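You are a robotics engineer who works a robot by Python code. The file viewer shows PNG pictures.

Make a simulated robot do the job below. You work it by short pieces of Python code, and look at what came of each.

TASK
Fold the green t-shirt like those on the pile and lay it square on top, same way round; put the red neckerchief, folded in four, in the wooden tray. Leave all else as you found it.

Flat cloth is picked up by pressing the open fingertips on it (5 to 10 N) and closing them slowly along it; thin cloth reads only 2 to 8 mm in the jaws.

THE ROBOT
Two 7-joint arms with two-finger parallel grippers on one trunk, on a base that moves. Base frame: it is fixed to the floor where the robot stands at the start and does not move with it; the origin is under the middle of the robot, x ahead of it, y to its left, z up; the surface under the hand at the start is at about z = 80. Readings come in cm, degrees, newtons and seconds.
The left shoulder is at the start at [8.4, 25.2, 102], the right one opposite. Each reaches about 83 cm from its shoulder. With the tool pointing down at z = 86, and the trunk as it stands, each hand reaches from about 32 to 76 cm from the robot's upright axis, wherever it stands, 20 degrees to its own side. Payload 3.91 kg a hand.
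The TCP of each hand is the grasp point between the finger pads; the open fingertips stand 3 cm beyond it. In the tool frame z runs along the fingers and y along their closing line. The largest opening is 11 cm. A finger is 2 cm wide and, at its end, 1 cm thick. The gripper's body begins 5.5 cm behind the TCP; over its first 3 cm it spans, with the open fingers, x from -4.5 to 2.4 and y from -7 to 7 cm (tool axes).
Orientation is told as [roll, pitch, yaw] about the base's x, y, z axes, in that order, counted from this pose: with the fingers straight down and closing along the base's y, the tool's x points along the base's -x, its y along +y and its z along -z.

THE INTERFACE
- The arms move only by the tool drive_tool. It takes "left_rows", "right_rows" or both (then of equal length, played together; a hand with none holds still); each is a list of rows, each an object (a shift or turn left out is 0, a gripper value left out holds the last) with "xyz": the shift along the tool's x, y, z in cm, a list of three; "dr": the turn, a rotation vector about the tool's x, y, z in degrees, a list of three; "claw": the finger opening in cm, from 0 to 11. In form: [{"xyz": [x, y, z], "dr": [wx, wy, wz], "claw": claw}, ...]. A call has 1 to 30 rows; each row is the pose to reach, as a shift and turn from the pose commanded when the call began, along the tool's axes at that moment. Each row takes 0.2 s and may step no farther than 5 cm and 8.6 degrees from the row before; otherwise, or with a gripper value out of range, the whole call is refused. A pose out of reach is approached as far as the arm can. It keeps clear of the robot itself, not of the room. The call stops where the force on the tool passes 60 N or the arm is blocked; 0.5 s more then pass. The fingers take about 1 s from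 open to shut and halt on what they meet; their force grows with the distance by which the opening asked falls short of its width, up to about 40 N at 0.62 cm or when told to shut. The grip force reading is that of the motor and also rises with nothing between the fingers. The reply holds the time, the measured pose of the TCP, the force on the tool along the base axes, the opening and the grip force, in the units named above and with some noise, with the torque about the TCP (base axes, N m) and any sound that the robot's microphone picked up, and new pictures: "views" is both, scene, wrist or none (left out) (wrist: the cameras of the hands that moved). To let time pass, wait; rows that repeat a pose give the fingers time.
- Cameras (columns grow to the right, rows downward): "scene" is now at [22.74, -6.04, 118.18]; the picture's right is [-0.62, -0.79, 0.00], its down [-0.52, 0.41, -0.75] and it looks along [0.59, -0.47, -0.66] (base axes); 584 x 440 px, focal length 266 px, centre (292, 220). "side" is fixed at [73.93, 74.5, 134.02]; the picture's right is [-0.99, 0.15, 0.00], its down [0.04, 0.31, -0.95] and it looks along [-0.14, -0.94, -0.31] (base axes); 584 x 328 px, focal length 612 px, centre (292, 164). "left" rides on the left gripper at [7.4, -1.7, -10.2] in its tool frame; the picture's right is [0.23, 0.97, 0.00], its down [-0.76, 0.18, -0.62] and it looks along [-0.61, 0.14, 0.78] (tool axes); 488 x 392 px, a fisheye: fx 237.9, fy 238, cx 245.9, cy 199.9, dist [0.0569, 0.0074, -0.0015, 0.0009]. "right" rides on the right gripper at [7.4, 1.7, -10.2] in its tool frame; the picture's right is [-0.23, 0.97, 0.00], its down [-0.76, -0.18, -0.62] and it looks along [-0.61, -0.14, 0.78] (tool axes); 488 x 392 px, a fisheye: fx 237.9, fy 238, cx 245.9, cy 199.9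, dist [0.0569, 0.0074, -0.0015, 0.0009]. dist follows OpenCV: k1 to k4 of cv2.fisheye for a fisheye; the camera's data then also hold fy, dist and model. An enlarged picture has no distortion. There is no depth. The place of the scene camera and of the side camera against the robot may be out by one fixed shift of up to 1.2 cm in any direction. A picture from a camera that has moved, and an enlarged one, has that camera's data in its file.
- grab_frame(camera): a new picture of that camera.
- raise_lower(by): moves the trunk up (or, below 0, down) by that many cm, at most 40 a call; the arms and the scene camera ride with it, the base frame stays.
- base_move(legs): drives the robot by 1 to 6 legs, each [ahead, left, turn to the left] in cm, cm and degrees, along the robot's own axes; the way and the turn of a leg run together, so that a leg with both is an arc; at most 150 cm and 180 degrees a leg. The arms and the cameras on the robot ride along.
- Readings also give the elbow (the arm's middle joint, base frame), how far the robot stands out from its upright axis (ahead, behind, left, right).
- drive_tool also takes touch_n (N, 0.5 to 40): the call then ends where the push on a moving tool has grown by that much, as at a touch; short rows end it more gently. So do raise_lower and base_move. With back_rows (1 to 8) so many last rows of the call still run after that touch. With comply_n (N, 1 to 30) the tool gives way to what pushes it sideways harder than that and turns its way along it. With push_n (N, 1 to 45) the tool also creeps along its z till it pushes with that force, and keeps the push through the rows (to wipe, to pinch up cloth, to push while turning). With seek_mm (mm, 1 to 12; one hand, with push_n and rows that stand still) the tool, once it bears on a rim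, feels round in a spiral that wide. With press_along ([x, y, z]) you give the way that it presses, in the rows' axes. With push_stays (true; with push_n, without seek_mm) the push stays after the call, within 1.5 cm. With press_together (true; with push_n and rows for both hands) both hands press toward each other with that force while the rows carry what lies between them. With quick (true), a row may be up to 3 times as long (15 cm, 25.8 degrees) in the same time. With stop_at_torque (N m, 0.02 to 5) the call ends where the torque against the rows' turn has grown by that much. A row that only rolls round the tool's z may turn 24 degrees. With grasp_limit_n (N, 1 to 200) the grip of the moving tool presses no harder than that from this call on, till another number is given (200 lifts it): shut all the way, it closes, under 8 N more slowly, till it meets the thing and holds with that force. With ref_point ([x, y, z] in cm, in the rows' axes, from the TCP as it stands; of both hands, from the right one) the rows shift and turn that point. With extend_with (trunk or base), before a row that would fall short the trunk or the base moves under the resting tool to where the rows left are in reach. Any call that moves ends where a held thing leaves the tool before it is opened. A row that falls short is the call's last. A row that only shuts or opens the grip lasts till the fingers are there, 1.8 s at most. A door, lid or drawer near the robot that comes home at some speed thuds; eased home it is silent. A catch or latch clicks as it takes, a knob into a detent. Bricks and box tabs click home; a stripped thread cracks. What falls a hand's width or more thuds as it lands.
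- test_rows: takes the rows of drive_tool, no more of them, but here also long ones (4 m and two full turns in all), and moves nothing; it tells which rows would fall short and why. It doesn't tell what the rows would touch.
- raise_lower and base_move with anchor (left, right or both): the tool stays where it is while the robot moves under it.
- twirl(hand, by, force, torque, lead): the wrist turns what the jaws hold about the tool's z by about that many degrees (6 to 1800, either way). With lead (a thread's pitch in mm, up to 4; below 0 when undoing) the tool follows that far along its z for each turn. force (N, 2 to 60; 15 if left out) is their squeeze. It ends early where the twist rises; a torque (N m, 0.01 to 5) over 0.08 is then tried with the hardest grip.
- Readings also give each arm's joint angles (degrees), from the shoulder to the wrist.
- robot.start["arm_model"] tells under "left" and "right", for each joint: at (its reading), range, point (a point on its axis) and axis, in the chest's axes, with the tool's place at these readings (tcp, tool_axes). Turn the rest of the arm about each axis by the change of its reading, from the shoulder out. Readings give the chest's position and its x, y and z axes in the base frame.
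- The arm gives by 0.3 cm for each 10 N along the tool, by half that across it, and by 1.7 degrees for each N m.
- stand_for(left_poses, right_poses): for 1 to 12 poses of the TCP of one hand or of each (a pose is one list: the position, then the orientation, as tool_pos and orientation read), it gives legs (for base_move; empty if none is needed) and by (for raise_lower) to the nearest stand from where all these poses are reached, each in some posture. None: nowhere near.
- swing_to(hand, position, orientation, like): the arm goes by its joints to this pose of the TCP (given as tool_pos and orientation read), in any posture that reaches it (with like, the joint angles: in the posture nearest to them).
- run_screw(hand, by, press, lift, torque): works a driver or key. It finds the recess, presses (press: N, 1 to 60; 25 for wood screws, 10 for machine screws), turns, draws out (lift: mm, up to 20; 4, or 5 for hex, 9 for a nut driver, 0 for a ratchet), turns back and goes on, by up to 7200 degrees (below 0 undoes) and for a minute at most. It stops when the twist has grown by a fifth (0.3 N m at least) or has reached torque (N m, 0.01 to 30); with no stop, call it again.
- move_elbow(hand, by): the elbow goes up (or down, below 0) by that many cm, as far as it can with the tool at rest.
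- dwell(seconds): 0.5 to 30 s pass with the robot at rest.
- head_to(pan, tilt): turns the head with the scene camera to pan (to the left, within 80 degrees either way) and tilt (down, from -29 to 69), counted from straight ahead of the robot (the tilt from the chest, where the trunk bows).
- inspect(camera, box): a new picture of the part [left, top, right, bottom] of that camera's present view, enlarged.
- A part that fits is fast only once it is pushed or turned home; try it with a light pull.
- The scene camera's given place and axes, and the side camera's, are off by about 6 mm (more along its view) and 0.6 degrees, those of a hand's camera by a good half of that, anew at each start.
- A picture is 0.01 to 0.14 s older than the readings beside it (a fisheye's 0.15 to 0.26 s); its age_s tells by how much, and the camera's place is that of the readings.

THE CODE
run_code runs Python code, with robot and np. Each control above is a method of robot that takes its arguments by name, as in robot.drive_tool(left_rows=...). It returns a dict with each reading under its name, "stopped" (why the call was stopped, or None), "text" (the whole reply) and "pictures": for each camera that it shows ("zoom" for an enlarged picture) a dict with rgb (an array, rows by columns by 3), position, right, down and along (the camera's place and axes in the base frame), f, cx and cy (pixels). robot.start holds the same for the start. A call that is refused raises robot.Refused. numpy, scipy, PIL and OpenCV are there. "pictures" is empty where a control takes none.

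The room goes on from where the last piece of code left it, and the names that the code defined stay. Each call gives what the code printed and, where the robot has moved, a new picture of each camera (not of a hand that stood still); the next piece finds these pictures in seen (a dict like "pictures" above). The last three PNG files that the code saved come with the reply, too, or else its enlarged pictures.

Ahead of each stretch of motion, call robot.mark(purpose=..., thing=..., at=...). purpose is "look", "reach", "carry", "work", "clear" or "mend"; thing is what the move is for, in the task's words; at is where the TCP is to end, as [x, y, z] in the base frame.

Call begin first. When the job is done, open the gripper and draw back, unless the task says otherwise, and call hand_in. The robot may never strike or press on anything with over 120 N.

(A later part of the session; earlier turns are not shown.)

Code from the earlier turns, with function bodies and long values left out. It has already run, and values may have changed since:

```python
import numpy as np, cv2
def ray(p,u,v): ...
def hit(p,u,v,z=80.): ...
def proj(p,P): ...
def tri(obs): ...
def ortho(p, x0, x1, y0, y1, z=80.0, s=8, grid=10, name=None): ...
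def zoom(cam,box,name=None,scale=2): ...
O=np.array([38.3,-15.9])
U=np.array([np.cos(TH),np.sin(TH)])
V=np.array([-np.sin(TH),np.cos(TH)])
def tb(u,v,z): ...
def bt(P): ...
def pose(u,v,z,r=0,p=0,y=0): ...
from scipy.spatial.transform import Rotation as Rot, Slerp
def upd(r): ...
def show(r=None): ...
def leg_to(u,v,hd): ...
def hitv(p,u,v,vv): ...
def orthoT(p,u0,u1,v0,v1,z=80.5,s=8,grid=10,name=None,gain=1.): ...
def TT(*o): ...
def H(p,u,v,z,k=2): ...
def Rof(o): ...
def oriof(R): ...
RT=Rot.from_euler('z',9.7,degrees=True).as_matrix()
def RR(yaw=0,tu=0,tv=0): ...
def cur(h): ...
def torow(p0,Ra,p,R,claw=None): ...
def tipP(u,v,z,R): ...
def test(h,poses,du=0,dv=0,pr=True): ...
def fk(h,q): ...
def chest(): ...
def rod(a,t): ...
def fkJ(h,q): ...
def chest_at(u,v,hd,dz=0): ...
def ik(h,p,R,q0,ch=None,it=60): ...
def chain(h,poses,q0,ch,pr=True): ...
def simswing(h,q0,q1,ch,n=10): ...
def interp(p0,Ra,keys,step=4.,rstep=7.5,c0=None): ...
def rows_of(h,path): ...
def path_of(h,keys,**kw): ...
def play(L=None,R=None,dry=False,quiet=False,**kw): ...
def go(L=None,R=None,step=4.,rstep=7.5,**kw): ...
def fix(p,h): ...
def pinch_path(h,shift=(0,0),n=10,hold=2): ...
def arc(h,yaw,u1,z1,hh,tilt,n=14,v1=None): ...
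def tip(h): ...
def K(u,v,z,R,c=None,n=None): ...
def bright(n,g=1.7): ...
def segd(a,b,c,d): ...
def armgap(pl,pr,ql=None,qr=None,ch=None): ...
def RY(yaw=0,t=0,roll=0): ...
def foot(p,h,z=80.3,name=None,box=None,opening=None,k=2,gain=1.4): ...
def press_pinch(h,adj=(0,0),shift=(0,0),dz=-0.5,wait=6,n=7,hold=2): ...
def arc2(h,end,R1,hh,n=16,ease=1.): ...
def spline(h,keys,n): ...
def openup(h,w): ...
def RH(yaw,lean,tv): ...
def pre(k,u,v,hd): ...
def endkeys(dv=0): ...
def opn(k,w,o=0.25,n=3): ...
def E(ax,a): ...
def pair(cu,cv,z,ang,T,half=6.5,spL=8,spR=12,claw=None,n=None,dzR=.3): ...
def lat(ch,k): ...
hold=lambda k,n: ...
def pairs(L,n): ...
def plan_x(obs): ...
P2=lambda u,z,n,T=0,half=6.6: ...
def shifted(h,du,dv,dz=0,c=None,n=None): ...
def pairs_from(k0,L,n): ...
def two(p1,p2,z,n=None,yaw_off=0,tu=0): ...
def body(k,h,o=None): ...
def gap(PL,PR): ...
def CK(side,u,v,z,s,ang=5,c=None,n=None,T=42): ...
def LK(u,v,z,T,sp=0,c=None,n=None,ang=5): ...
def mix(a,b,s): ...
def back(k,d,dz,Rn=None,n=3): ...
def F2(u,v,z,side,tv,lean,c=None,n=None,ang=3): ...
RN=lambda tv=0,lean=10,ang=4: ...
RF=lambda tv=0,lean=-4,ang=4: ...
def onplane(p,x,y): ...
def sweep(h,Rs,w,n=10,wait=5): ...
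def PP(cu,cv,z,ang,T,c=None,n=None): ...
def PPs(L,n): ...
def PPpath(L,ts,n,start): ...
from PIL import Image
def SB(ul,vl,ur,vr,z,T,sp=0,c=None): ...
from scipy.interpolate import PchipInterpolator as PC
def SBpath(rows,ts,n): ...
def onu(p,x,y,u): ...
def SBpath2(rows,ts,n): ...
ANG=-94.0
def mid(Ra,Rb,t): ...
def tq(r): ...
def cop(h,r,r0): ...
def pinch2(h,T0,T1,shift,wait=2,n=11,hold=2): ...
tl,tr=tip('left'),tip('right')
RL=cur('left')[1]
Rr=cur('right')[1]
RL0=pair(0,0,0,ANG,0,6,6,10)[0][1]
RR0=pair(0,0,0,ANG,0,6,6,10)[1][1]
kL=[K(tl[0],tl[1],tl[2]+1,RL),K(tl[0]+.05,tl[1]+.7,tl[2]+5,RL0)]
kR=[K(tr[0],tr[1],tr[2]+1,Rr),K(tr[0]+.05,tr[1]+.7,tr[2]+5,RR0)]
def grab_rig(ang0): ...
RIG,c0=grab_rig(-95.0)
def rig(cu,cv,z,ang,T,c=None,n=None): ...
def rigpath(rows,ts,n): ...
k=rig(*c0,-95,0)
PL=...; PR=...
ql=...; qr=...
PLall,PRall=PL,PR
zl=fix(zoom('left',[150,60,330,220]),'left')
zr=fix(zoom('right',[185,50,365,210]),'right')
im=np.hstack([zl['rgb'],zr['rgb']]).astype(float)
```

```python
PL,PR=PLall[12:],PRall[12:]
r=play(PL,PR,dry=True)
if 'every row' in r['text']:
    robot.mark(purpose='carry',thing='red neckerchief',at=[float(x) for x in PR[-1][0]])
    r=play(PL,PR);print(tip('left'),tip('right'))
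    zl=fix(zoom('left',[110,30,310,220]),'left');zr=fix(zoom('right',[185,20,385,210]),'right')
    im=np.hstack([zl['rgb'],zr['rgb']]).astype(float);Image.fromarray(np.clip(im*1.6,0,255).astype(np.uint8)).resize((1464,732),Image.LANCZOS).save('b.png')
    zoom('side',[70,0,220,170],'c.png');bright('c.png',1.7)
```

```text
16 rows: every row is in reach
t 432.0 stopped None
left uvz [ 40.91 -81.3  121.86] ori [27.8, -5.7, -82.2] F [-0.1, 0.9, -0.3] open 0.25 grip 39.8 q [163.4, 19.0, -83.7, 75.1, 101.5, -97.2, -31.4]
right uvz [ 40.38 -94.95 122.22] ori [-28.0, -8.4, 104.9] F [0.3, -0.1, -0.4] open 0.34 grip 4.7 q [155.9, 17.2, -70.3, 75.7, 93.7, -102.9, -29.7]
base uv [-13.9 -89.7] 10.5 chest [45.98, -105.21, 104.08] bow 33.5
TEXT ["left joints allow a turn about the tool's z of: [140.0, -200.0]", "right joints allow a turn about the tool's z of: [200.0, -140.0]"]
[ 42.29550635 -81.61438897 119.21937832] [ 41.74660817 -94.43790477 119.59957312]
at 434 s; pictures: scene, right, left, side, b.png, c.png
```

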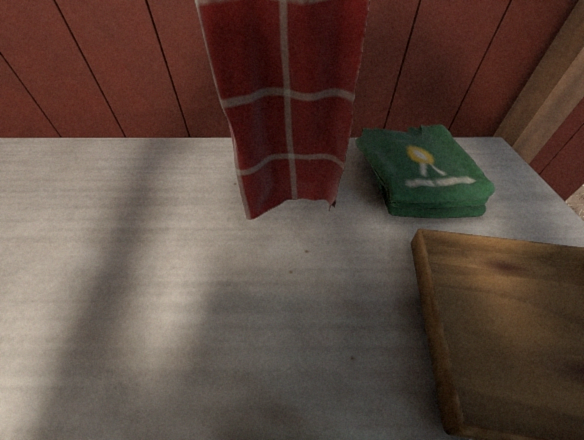

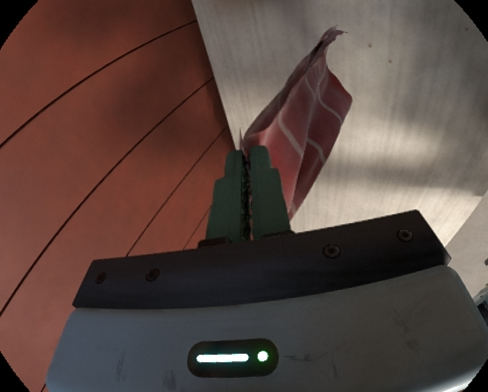

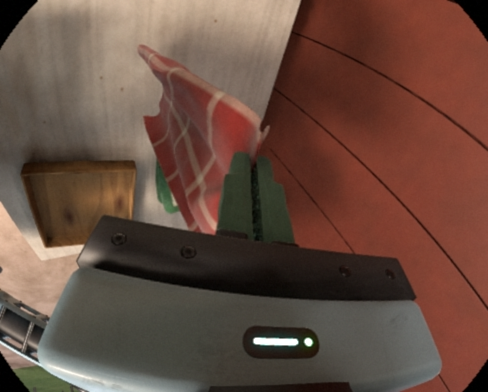

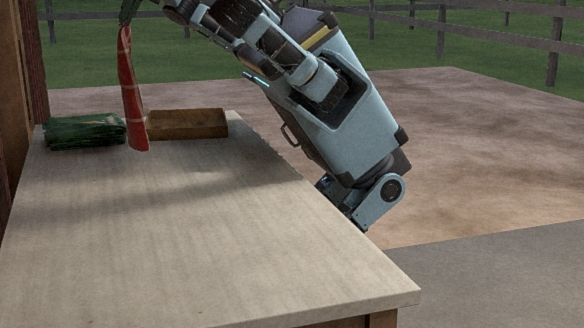

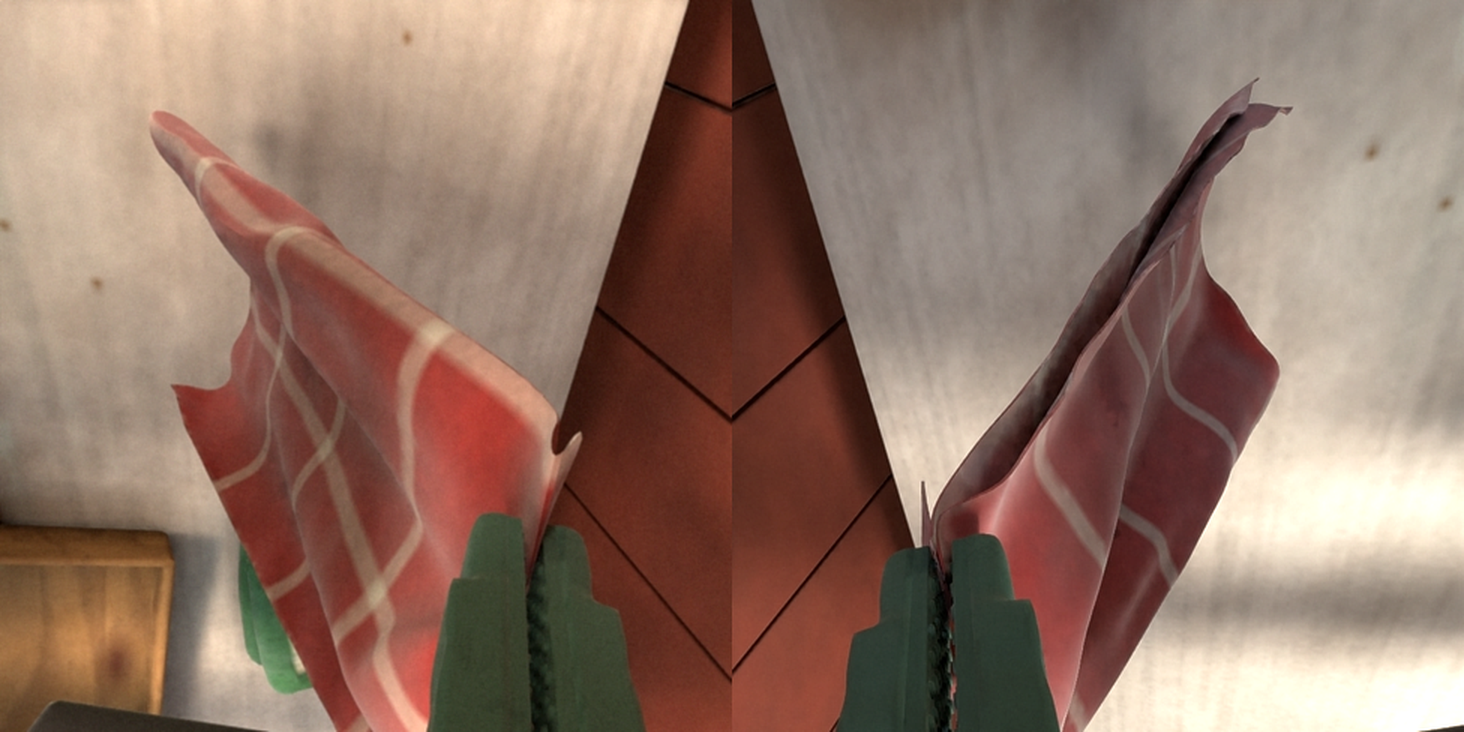

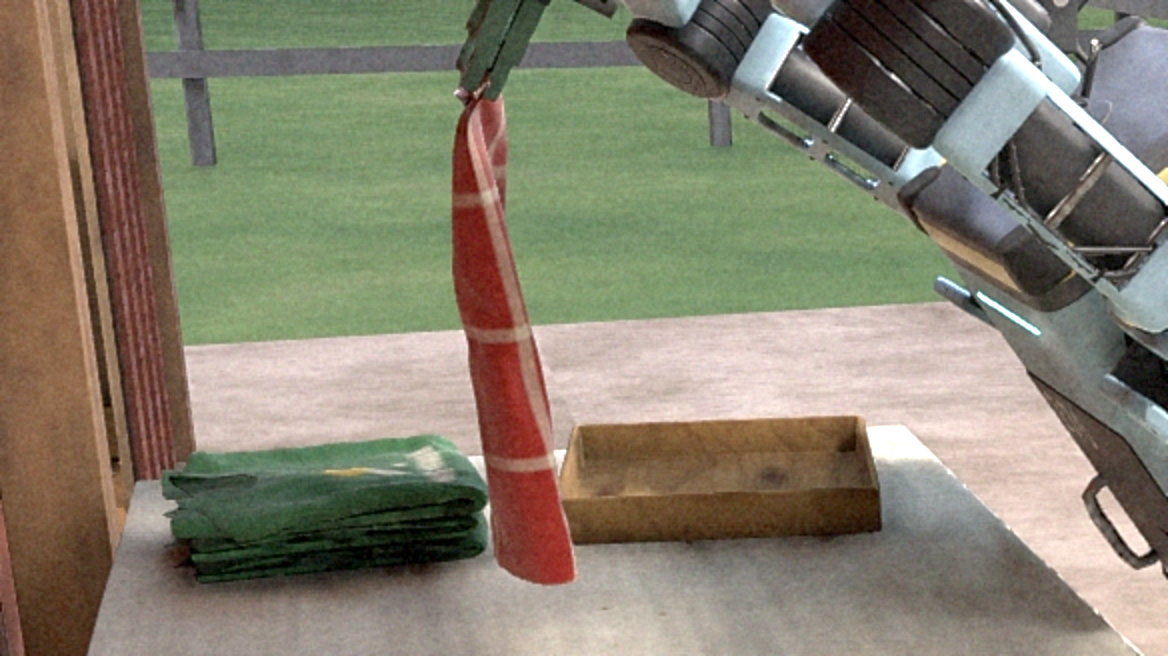

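```python
zt=fix(zoom('left',[10,145,150,260],'a.png'),'left');bright('a.png',1.6)
zsc=zoom('scene',[215,140,365,240],'b.png');bright('b.png',2.2)
sc=robot.grab_frame(camera='scene')['pictures']['scene'];sd=robot.grab_frame(camera='side')['pictures']['side']
pl=fix(robot.grab_frame(camera='left')['pictures']['left'],'left'); pr=fix(robot.grab_frame(camera='right')['pictures']['right'],'right')
print('left low corner',TT((sc,2*248,2*218),(pl,2*139,2*47)),TT((sc,2*248,2*218),(sd,2*149,2*150)))
print('right low corner',TT((sc,2*331,2*211),(pr,2*346,2*33)))
```

```text
left low corner (array([ 38.4, -81.7,  86.6]), [0.04, 0.04]) (array([ 38.1, -81.7,  86.3]), [0.49, 0.49])
right low corner (array([ 39.4, -95.2,  87.3]), [0.11, 0.11])
at 434 s; pictures: a.png, b.png
```

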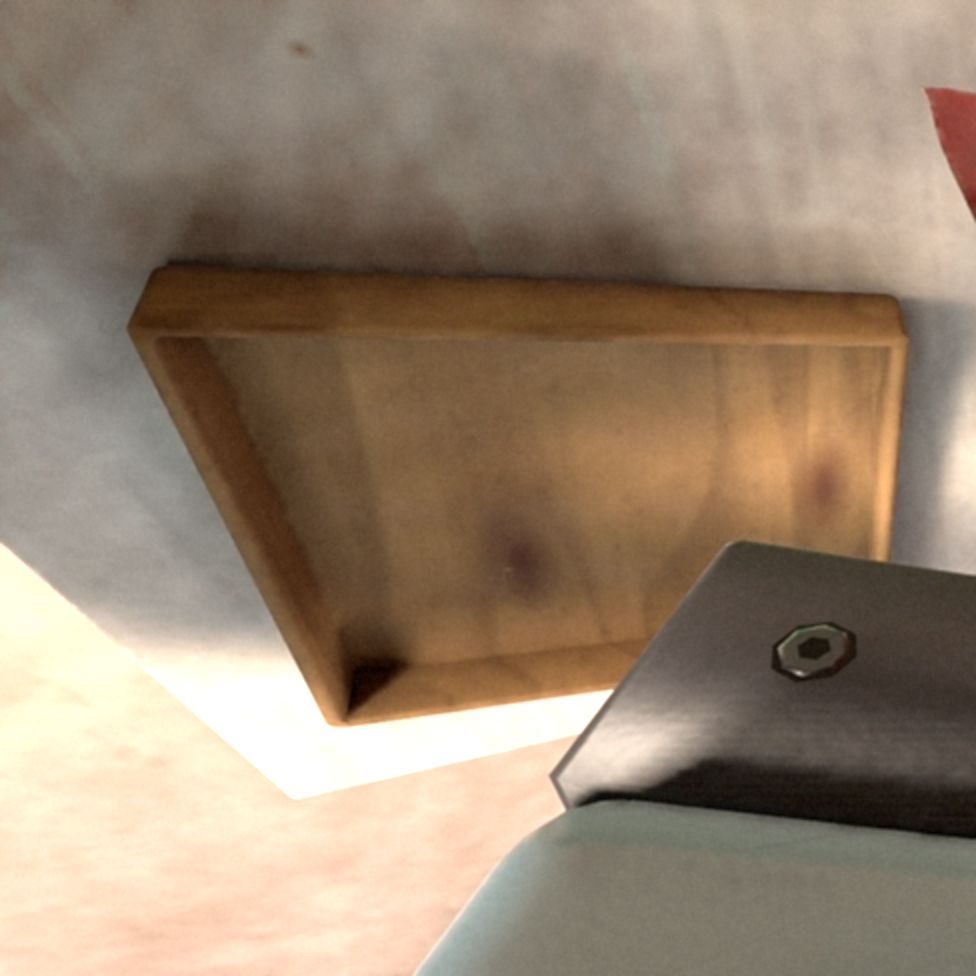

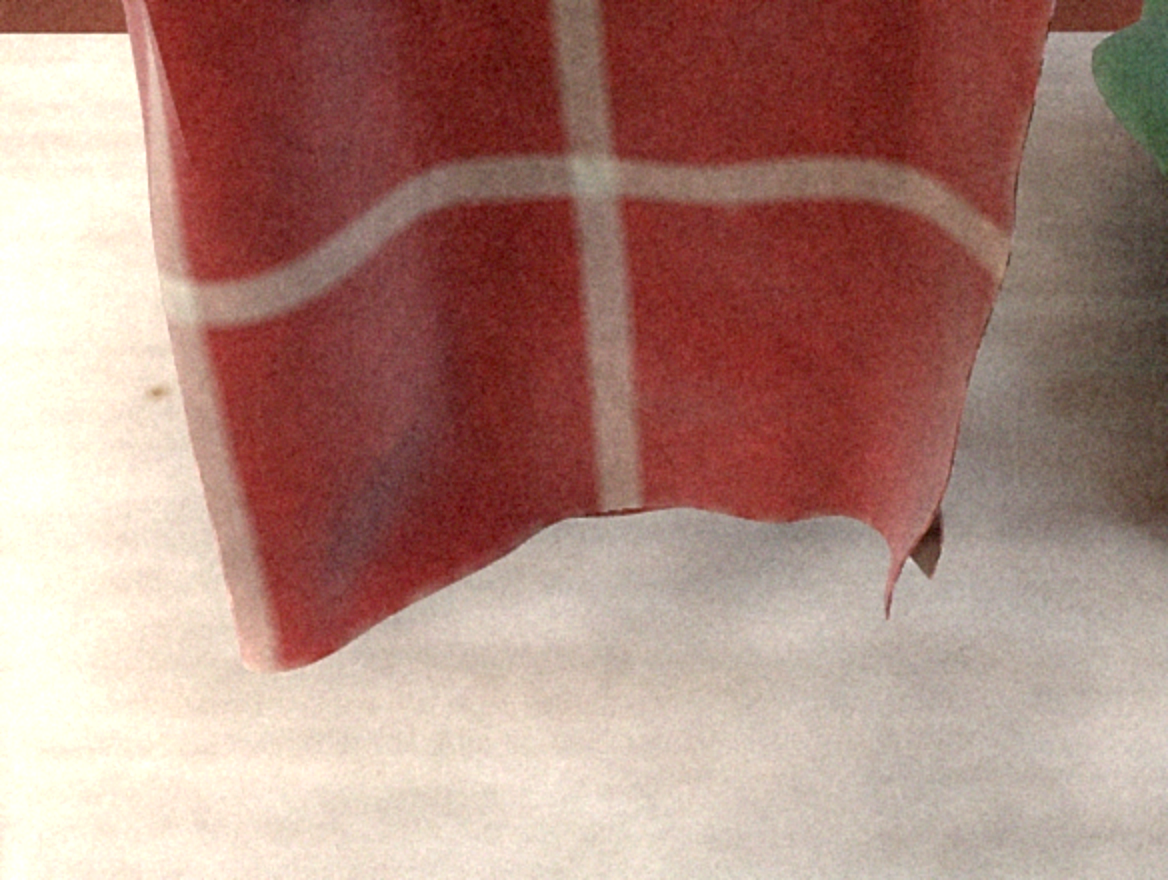

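```python
cs=[H(zt,x,y,84.3) for x,y in[(130,328),(906,338),(333,724)]];print(cs,[H(zt,x,y,80) for x,y in[(158,267),(893,295)]],H(zt,295,798,80))
def leg_between(a,b):
    t=tb(b[0],b[1],0)[:2]-tb(a[0],a[1],0)[:2];th=np.radians(b[2]-a[2]);an=-np.radians(a[2])-th/2
    R=np.array([[np.cos(an),-np.sin(an)],[np.sin(an),np.cos(an)]]);k=1 if abs(th)<1e-4 else (th/2)/np.sin(th/2)
    w=R@t*k;return [float(w[0]),float(w[1]),float(b[2]-a[2])]
M=(-29,-97,7.0);B2=(-40.4,-113.5,1.4)
legs=[leg_to(*M),leg_between(M,B2)];print(legs)
robot.mark(purpose='carry',thing='red neckerchief',at=[float(x) for x in tb(13.5,-126,122)])
r=upd(robot.base_move(legs=legs));show(r);print(tip('left'),tip('right'))
zoom('side',[130,0,270,150],'c.png');bright('c.png',1.7)
```

```text
[array([  11.9, -105.8,   84.3]), array([  37.8, -109.4,   84.3]), array([   8. , -132.2,   84.3])] [array([  11.7, -106.1,   80. ]), array([  37.7, -109.9,   80. ])] [   1.3 -144.5   80. ]
[[-15.00966471056213, -7.565678132160464, -3.5], [-9.76995004718457, -17.523653018642698, -5.6]]
t 437.2 stopped None
left uvz [  14.76 -113.12  121.85] ori [27.7, -5.8, -91.0] F [0.1, 1.1, 0.1] open 0.25 grip 39.5 q [163.4, 19.0, -83.7, 75.0, 101.6, -97.2, -31.5]
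right uvz [  12.15 -126.57  122.21] ori [-28.0, -8.4, 96.5] F [0.3, 0.1, -0.3] open 0.34 grip 5.1 q [155.8, 17.2, -70.2, 75.7, 93.8, -102.8, -30.1]
base uv [ -40.7 -112.9] 1.2 chest [23.61, -133.73, 104.1] bow 34.1
[  16.08122332 -113.64699386  119.20741689] [  13.57641258 -126.25864123  119.58957312]
at 438 s; pictures: scene, right, left, side, c.png
```

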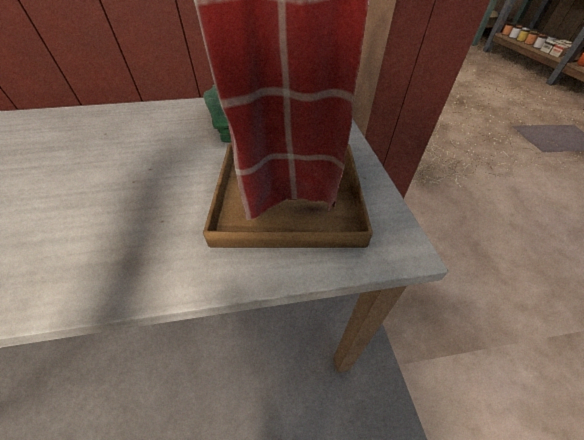

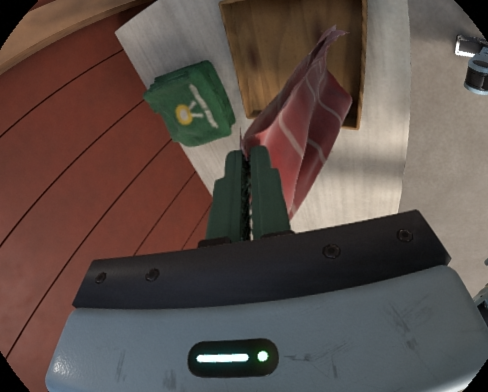

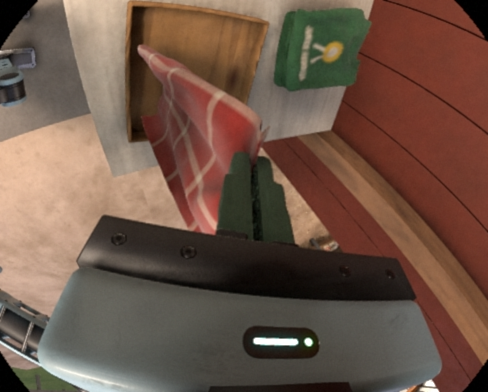

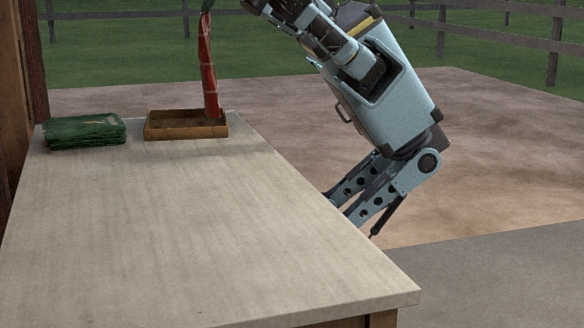

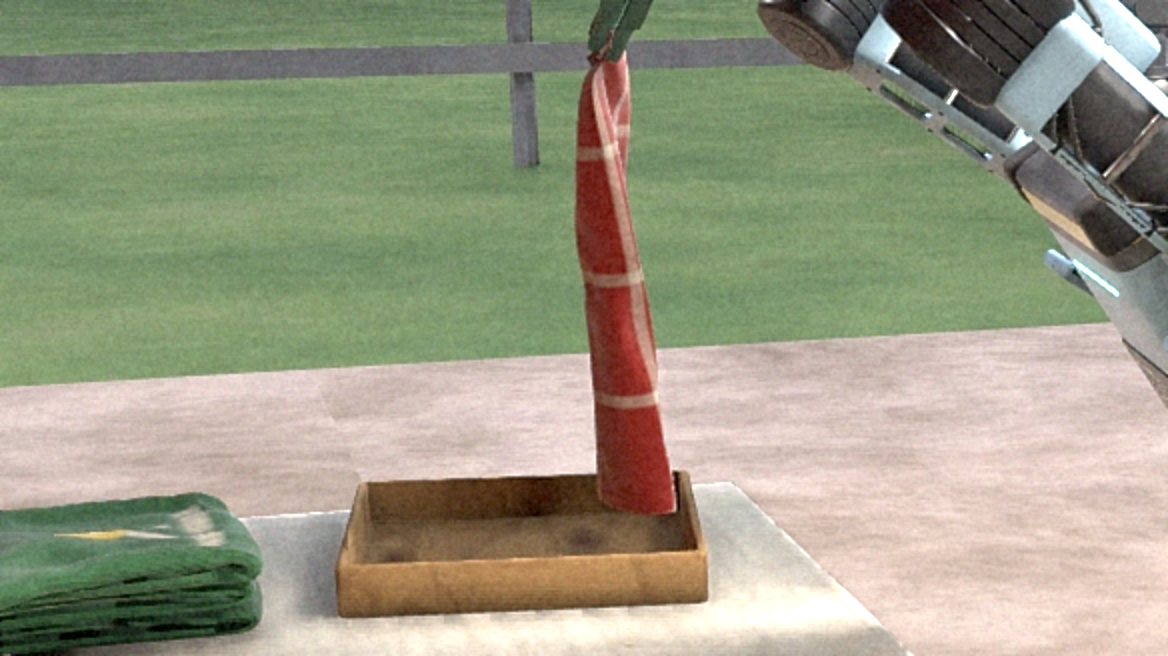

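```python
zl=fix(zoom('left',[110,0,280,160],'a.png'),'left');bright('a.png',1.7)
zr=fix(zoom('right',[210,0,380,150],'b.png'),'right');bright('b.png',1.9)
zsc=zoom('scene',[195,125,385,265],'c.png');bright('c.png',2.0)
```

```text
at 440 s; pictures: a.png, b.png, c.png
```

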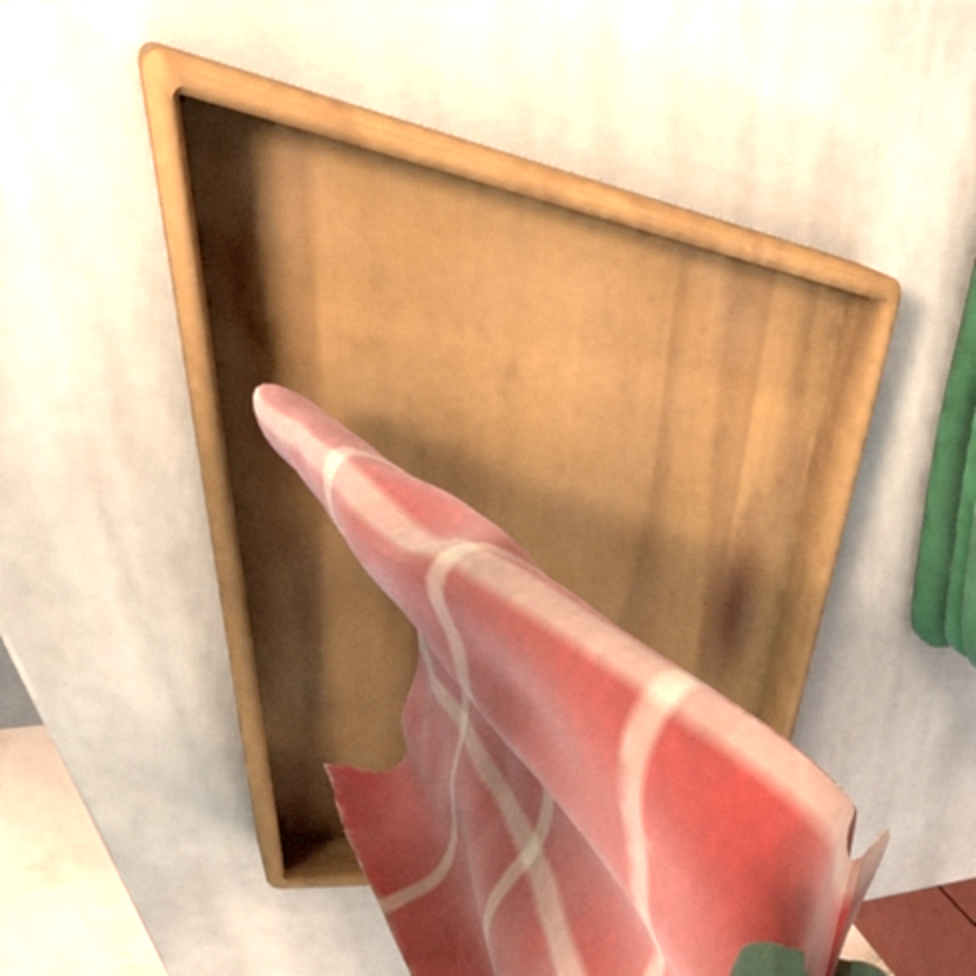

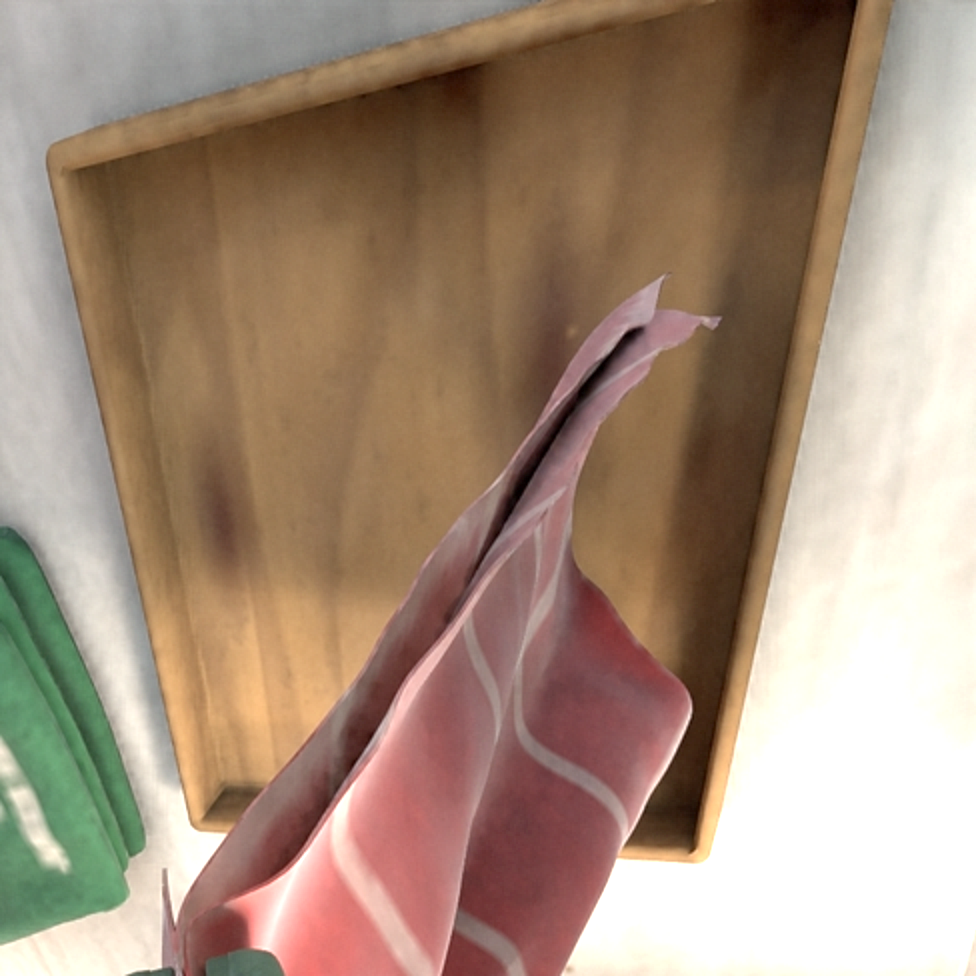

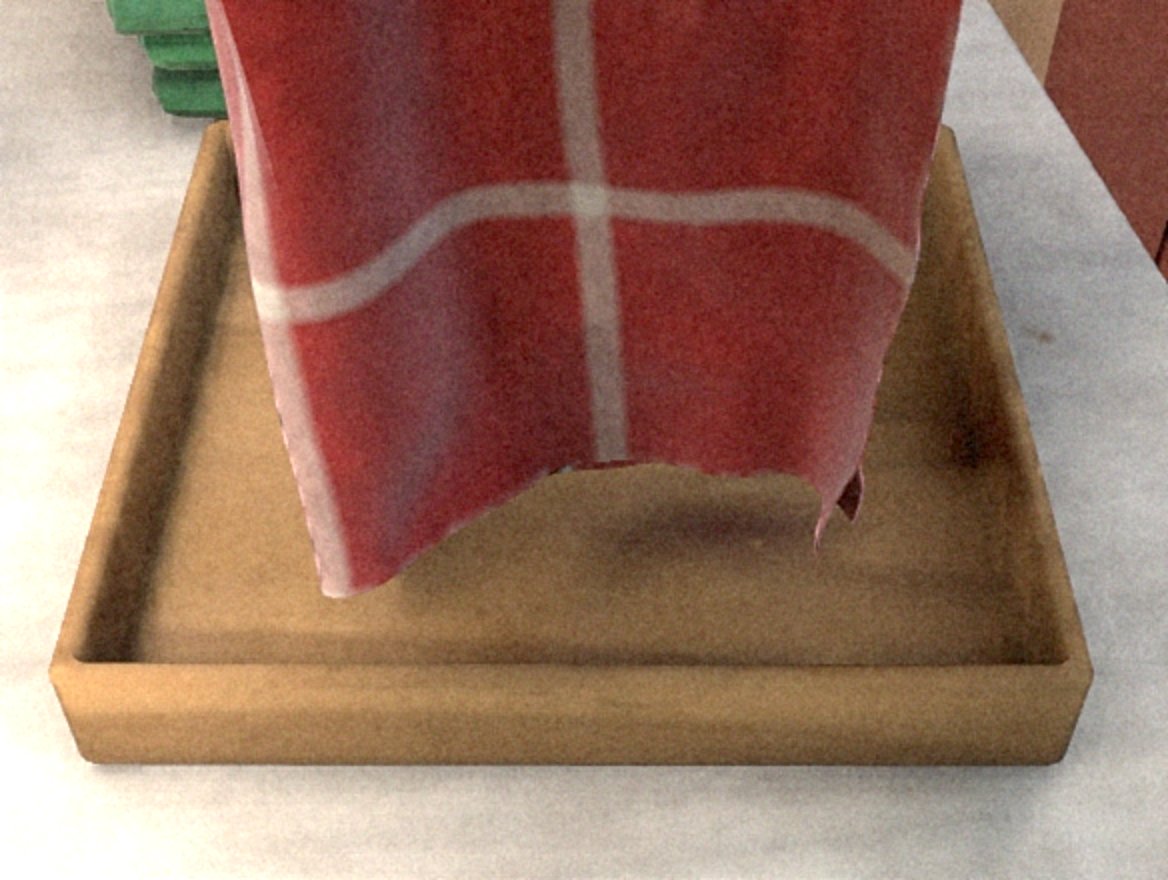

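```python
print('NL',TT((zl,177,90),(zr,696,850)),TT((zl,177,90),(zsc,76,657)),H(zl,177,90,84.3),H(zr,696,850,84.3),H(zsc,76,657,84.3))
print('FL',TT((zl,884,298),(zr,204,820)),H(zl,884,298,84.3),H(zr,204,820,84.3))
print('NR',TT((zl,282,878),(zsc,1068,660)),H(zl,282,878,84.3),H(zsc,1068,660,84.3))
print('FR',H(zr,66,172,84.3))
print('floor corner FL',H(zr,228,786,80.8),' knot',TT((zl,735,605),(zr,218,512)))
print('left low',TT((zl,256,392),(zr,691,708),(zsc,330,595)))
print('right low top',TT((zl,326,765),(zr,720,318),(zsc,817,550)),'under',TT((zr,668,272),(zsc,854,520)))
print('mid low',H(zsc,612,462,87.2))
```

```text
NL (array([  11.8, -106.7,   84.3]), [0.1, 0.1]) (array([  11.8, -106.7,   85.1]), [0.03, 0.03]) [  11.9 -106.7   84.3] [  11.7 -106.8   84.3] [  12.5 -106.4   84.3]
FL (array([  36.9, -110.5,   83.6]), [0.15, 0.15]) [  36.3 -110.4   84.3] [  36.6 -110.9   84.3]
NR (array([   7.9, -132.2,   85.1]), [0.18, 0.18]) [   7.9 -132.5   84.3] [   8.6 -132.8   84.3]
FR [  32.5 -136.9   84.3]
floor corner FL [  36.6 -110.9   80.8]  knot (array([  33.1, -123.9,   79. ]), [0.16, 0.16])
left low (array([  11.9, -113.6,   85.8]), [0.16, 0.52, 0.44])
right low top (array([  10.9, -126.3,   86.6]), [0.26, 0.46, 0.36]) under (array([  12.3, -127.9,   86.5]), [0.36, 0.36])
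mid low [  15.  -121.3   87.2]
at 440 s; pictures: none, as the robot has not moved
```

```python
CT=np.array([22.2,-121.6]);AT=np.radians(-8.7);Av=np.array([np.cos(AT),np.sin(AT)]);Bv=np.array([-np.sin(AT),np.cos(AT)])
def ab(p): d=np.array(p[:2])-CT;return np.array([d@Av,d@Bv,*p[2:3]]).round(2)
def uv(a,b): return CT+a*Av+b*Bv
def trig(rows,ts,n): return rigpath([(*uv(a,b),z,ang,T) for a,b,z,ang,T in rows],ts,n)
c=(tip('left')+tip('right'))/2;c=ab(c);print(c,ab(tip('left')),ab(tip('right')))
k=rig(*uv(c[0],c[1]),c[2],-9.1,28);print((k[0][0]-cur('left')[0]).round(2),(k[1][0]-cur('right')[0]).round(2))
rows=[(*c,-9.1,28),(-7.0,-0.6,116,-7.6,28),(-6.6,-0.8,114.2,-7.3,27),(-4.0,-0.8,112.6,-7.3,26),(-1.2,-0.8,109.7,-7.3,24),(2.9,-0.8,105.5,-7.3,23),(7.0,-0.8,101.4,-7.3,22),(11.2,-0.8,97,-7.3,22)]
PL,PR=trig(rows,[0,5,8,11,14,18,22,26],26)
r=play(PL,PR,dry=True)
if 'every row' in r['text']:
    robot.mark(purpose='carry',thing='red neckerchief',at=[float(x) for x in PR[-1][0]])
    r=play(PL,PR);print(ab(tip('left')),ab(tip('right')))
    zsc=zoom('scene',[195,105,385,255],'a.png');bright('a.png',2.0)
    zoom('side',[130,70,240,150],'c.png');bright('c.png',1.7)
```

```text
[ -7.54   0.51 119.4 ] [ -7.25   6.94 119.21] [ -7.82  -5.91 119.59]
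[-0.06  0.02 -0.01] [0.05 0.01 0.01]
26 rows: every row is in reach
t 445.7 stopped None
left uvz [  33.02 -117.39   99.57] ori [21.9, -6.1, -88.8] F [-0.2, 1.1, 0.0] open 0.25 grip 40.3 q [136.8, 1.8, -87.0, 36.9, 87.0, -80.8, -53.3]
right uvz [  30.91 -130.92   99.96] ori [-22.0, -8.9, 97.0] F [0.0, -0.2, -0.5] open 0.34 grip 4.5 q [133.5, 6.0, -77.2, 41.1, 82.2, -82.7, -58.5]
base uv [ -40.7 -113. ] 1.2 chest [23.54, -133.88, 104.07] bow 34.1
TEXT ["left joints allow a turn about the tool's z of: [110.0, -220.0]", "right joints allow a turn about the tool's z of: [230.0, -110.0]"]
[11.18  5.5  96.8 ] [11.1  -7.35 97.21]
at 446 s; pictures: scene, right, left, side, a.png, c.png
```

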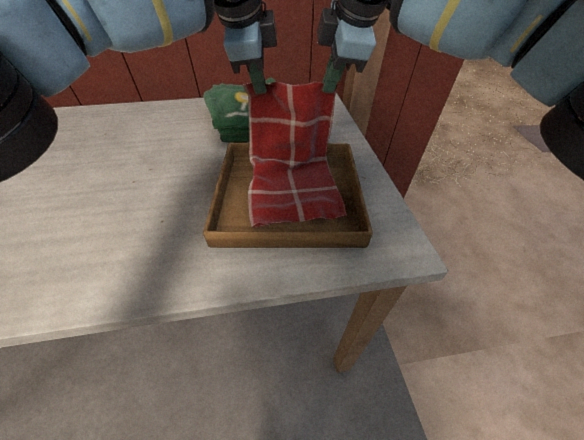

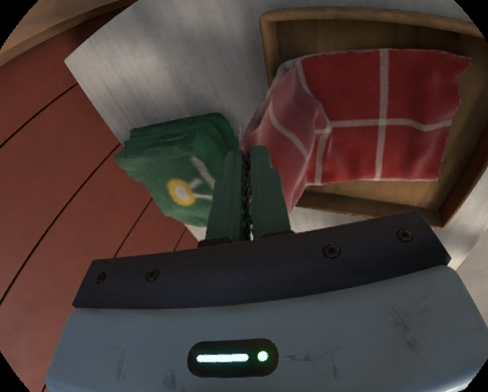

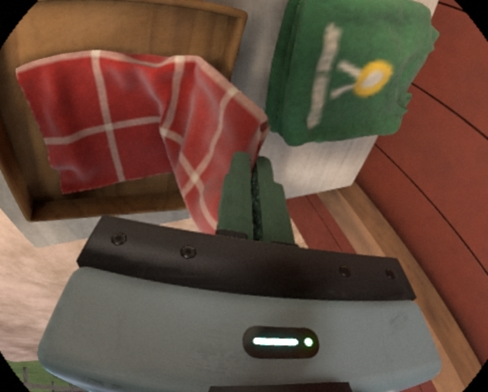

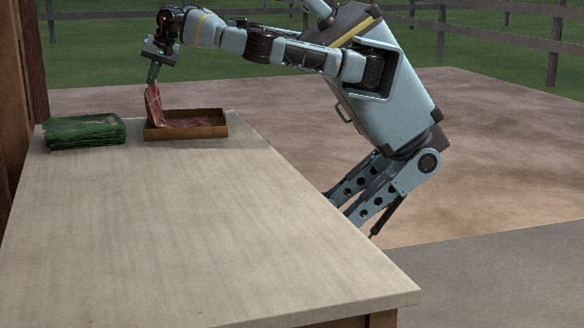

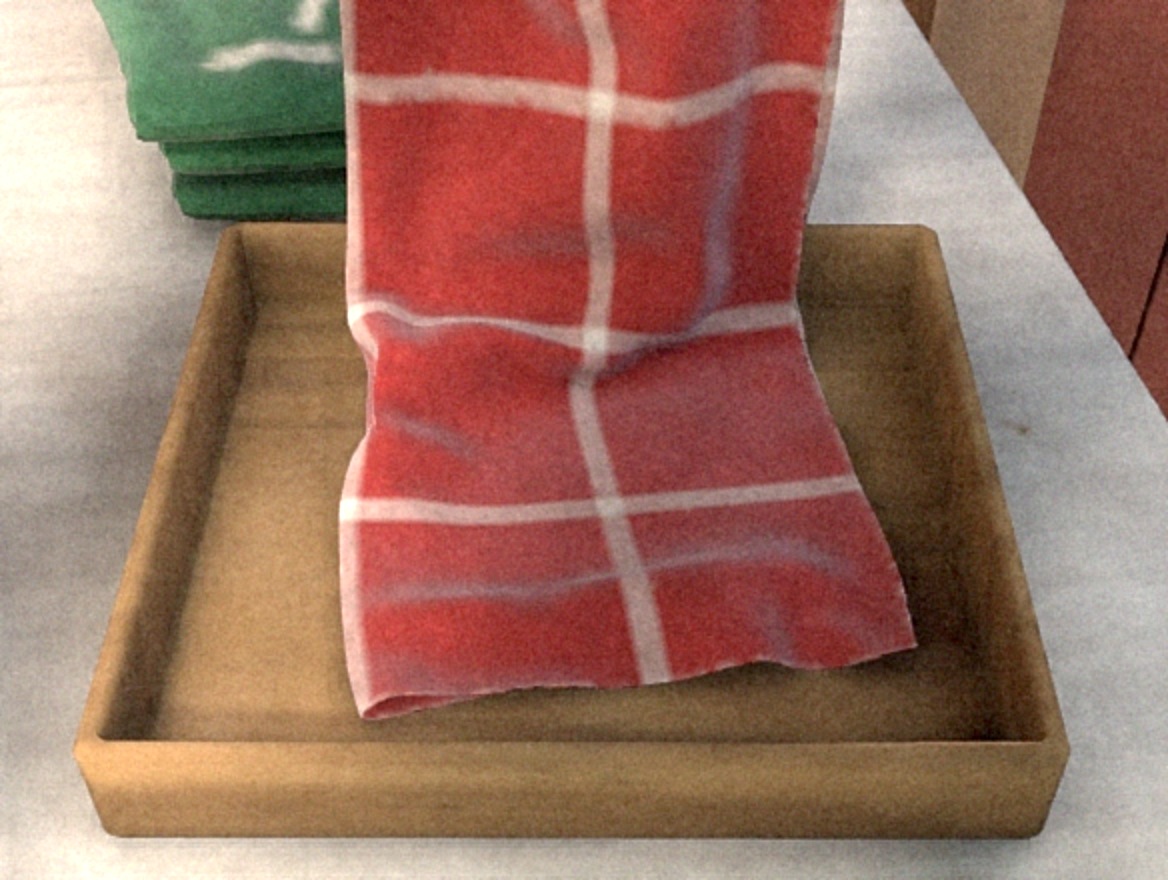

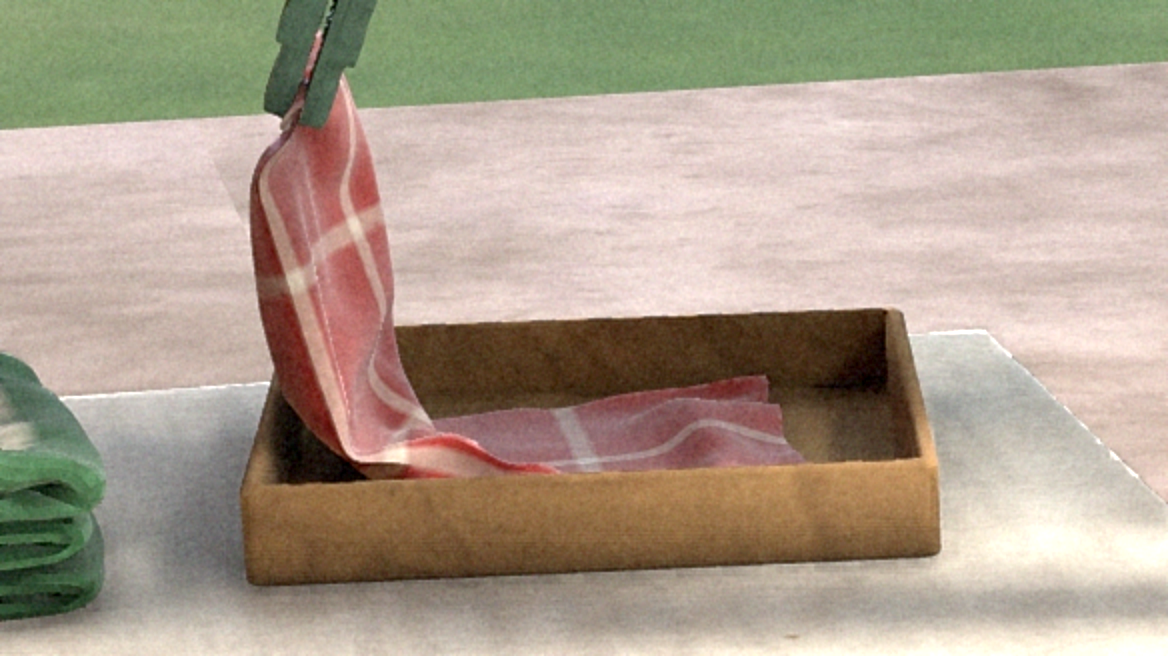

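```python
def orthoA(p,a0,a1,b0,b1,z,s=26,grid=5,gain=1.):
    Hh=int((a1-a0)*s);W=int((b1-b0)*s);A,B=np.meshgrid(a1-(np.arange(Hh)+.5)/s,b1-(np.arange(W)+.5)/s,indexing='ij')
    u=CT[0]+A*Av[0]+B*Bv[0];v=CT[1]+A*Av[1]+B*Bv[1]
    P=np.stack([O[0]+u*U[0]+v*V[0],O[1]+u*U[1]+v*V[1],np.full_like(A,z)],-1);q=np.nan_to_num(proj(p,P),nan=-100).astype(np.float32)
    im=np.clip(cv2.remap(p['rgb'],q[...,0]-.5,q[...,1]-.5,cv2.INTER_CUBIC)*float(gain),0,255).astype(np.uint8)
    if grid:
        ov=im.copy();ga=range(int(np.ceil(a0/grid))*grid,int(a1)+1,grid);gb=range(int(np.ceil(b0/grid))*grid,int(b1)+1,grid)
        for x in ga: cv2.line(ov,(0,int((a1-x)*s)),(W,int((a1-x)*s)),(255,255,0),1)
        for y in gb: cv2.line(ov,(int((b1-y)*s),0),(int((b1-y)*s),Hh),(255,255,0),1)
        im=cv2.addWeighted(ov,.3,im,.7,0)
        for x in ga: cv2.putText(im,str(x),(2,int((a1-x)*s)-2),0,.4,(255,255,0),1)
        for y in gb: cv2.putText(im,str(y),(int((b1-y)*s)+2,12),0,.4,(255,255,0),1)
    return im
def wr(): return fix(robot.grab_frame(camera='left')['pictures']['left'],'left'),fix(robot.grab_frame(camera='right')['pictures']['right'],'right')
pl,pr=wr()
Image.fromarray(np.hstack([orthoA(pl,-14,14,-14,14,81.0,gain=1.5),orthoA(pr,-14,14,-14,14,81.3,gain=2.0)])).save('a.png')
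zl=fix(zoom('left',[0,30,230,210],'b.png'),'left');bright('b.png',1.6)
zr=fix(zoom('right',[260,30,488,200],'c.png'),'right');bright('c.png',2.0)
```

```text
at 446 s; pictures: a.png, b.png, c.png
```

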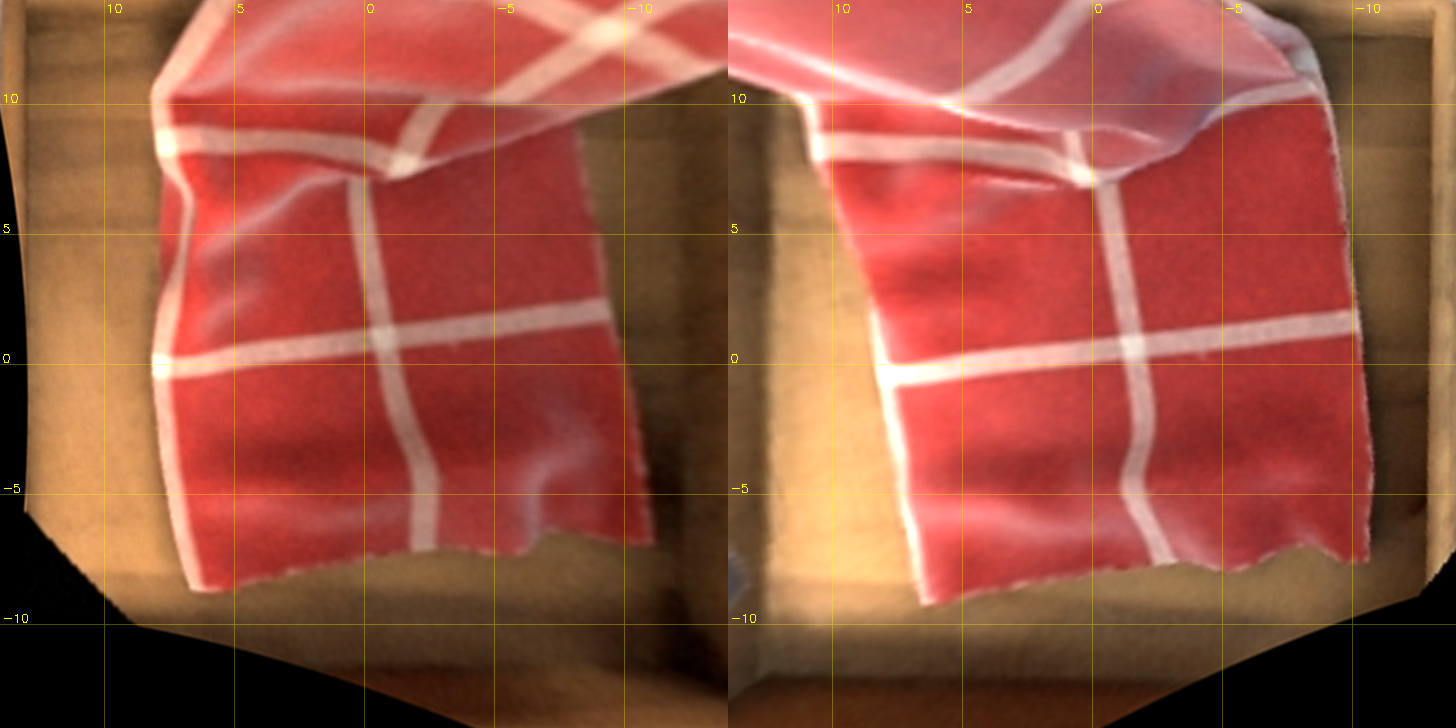

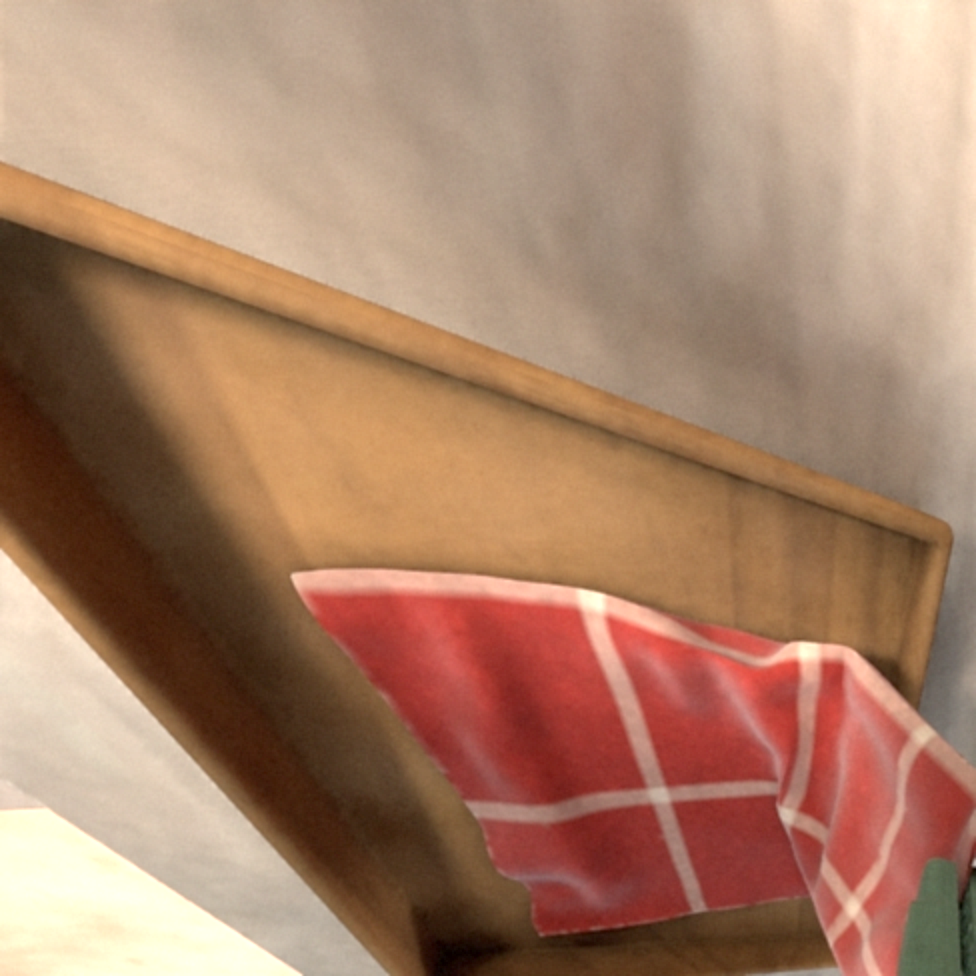

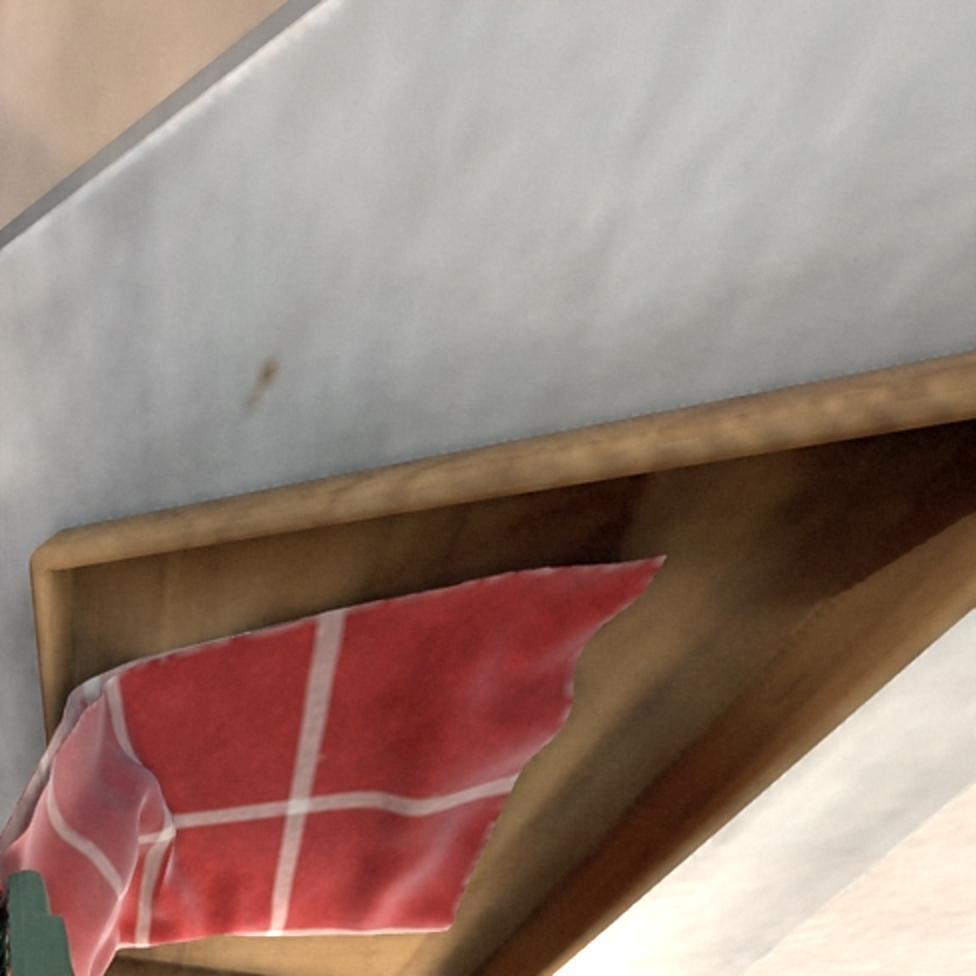

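```python
zs2=zoom('scene',[235,65,350,150],'a.png');bright('a.png',2.0)
X,e=TT((zl,920,740),(zsc,352,88));print('left stripe',ab(X),e,'dist to tip',np.linalg.norm(X-tip('left')).round(2),ab(tip('left')))
X,e=TT((zl,850,912),(zsc,600,103));print('mid stripe',ab(X),e)
X,e=TT((zr,52,800),(zsc,825,77));print('right stripe',ab(X),e,ab(tip('right')))
X,e=TT((zl,805,652),(zsc,358,315));print('left mid',ab(X),e)
for nm,o in dict(NLc=((zl,293,574),(zr,451,930),(zsc,365,718)),NRc=((zl,540,934),(zr,665,556),(zsc,916,646)),X1=((zl,660,795),(zr,300,806),(zsc,610,505))).items():
    X,e=TT(*o[:2]);X2,e2=TT(*o);print(nm,ab(X),e,ab(X2),e2)
```

```text
left stripe [10.89  8.14 91.8 ] [0.05, 0.05] dist to tip 5.66 [11.18  5.5  96.8 ]
mid stripe [ 9.35 -0.29 91.9 ] [0.22, 0.22]
right stripe [10.96 -8.14 92.2 ] [0.08, 0.08] [11.1  -7.35 97.21]
left mid [ 7.81  8.48 84.6 ] [0.03, 0.03]
NLc [-9.1  6.6 81. ] [0.4, 0.4] [-8.91  6.63 81.3 ] [0.38, 0.5, 0.23]
NRc [ -7.16 -10.71  81.4 ] [0.36, 0.36] [ -6.68 -10.53  82.1 ] [0.49, 0.58, 0.38]
X1 [ 0.68 -1.11 80.5 ] [0.29, 0.29] [ 0.86 -0.98 81.1 ] [0.31, 0.6, 0.45]
at 446 s; pictures: a.png
```

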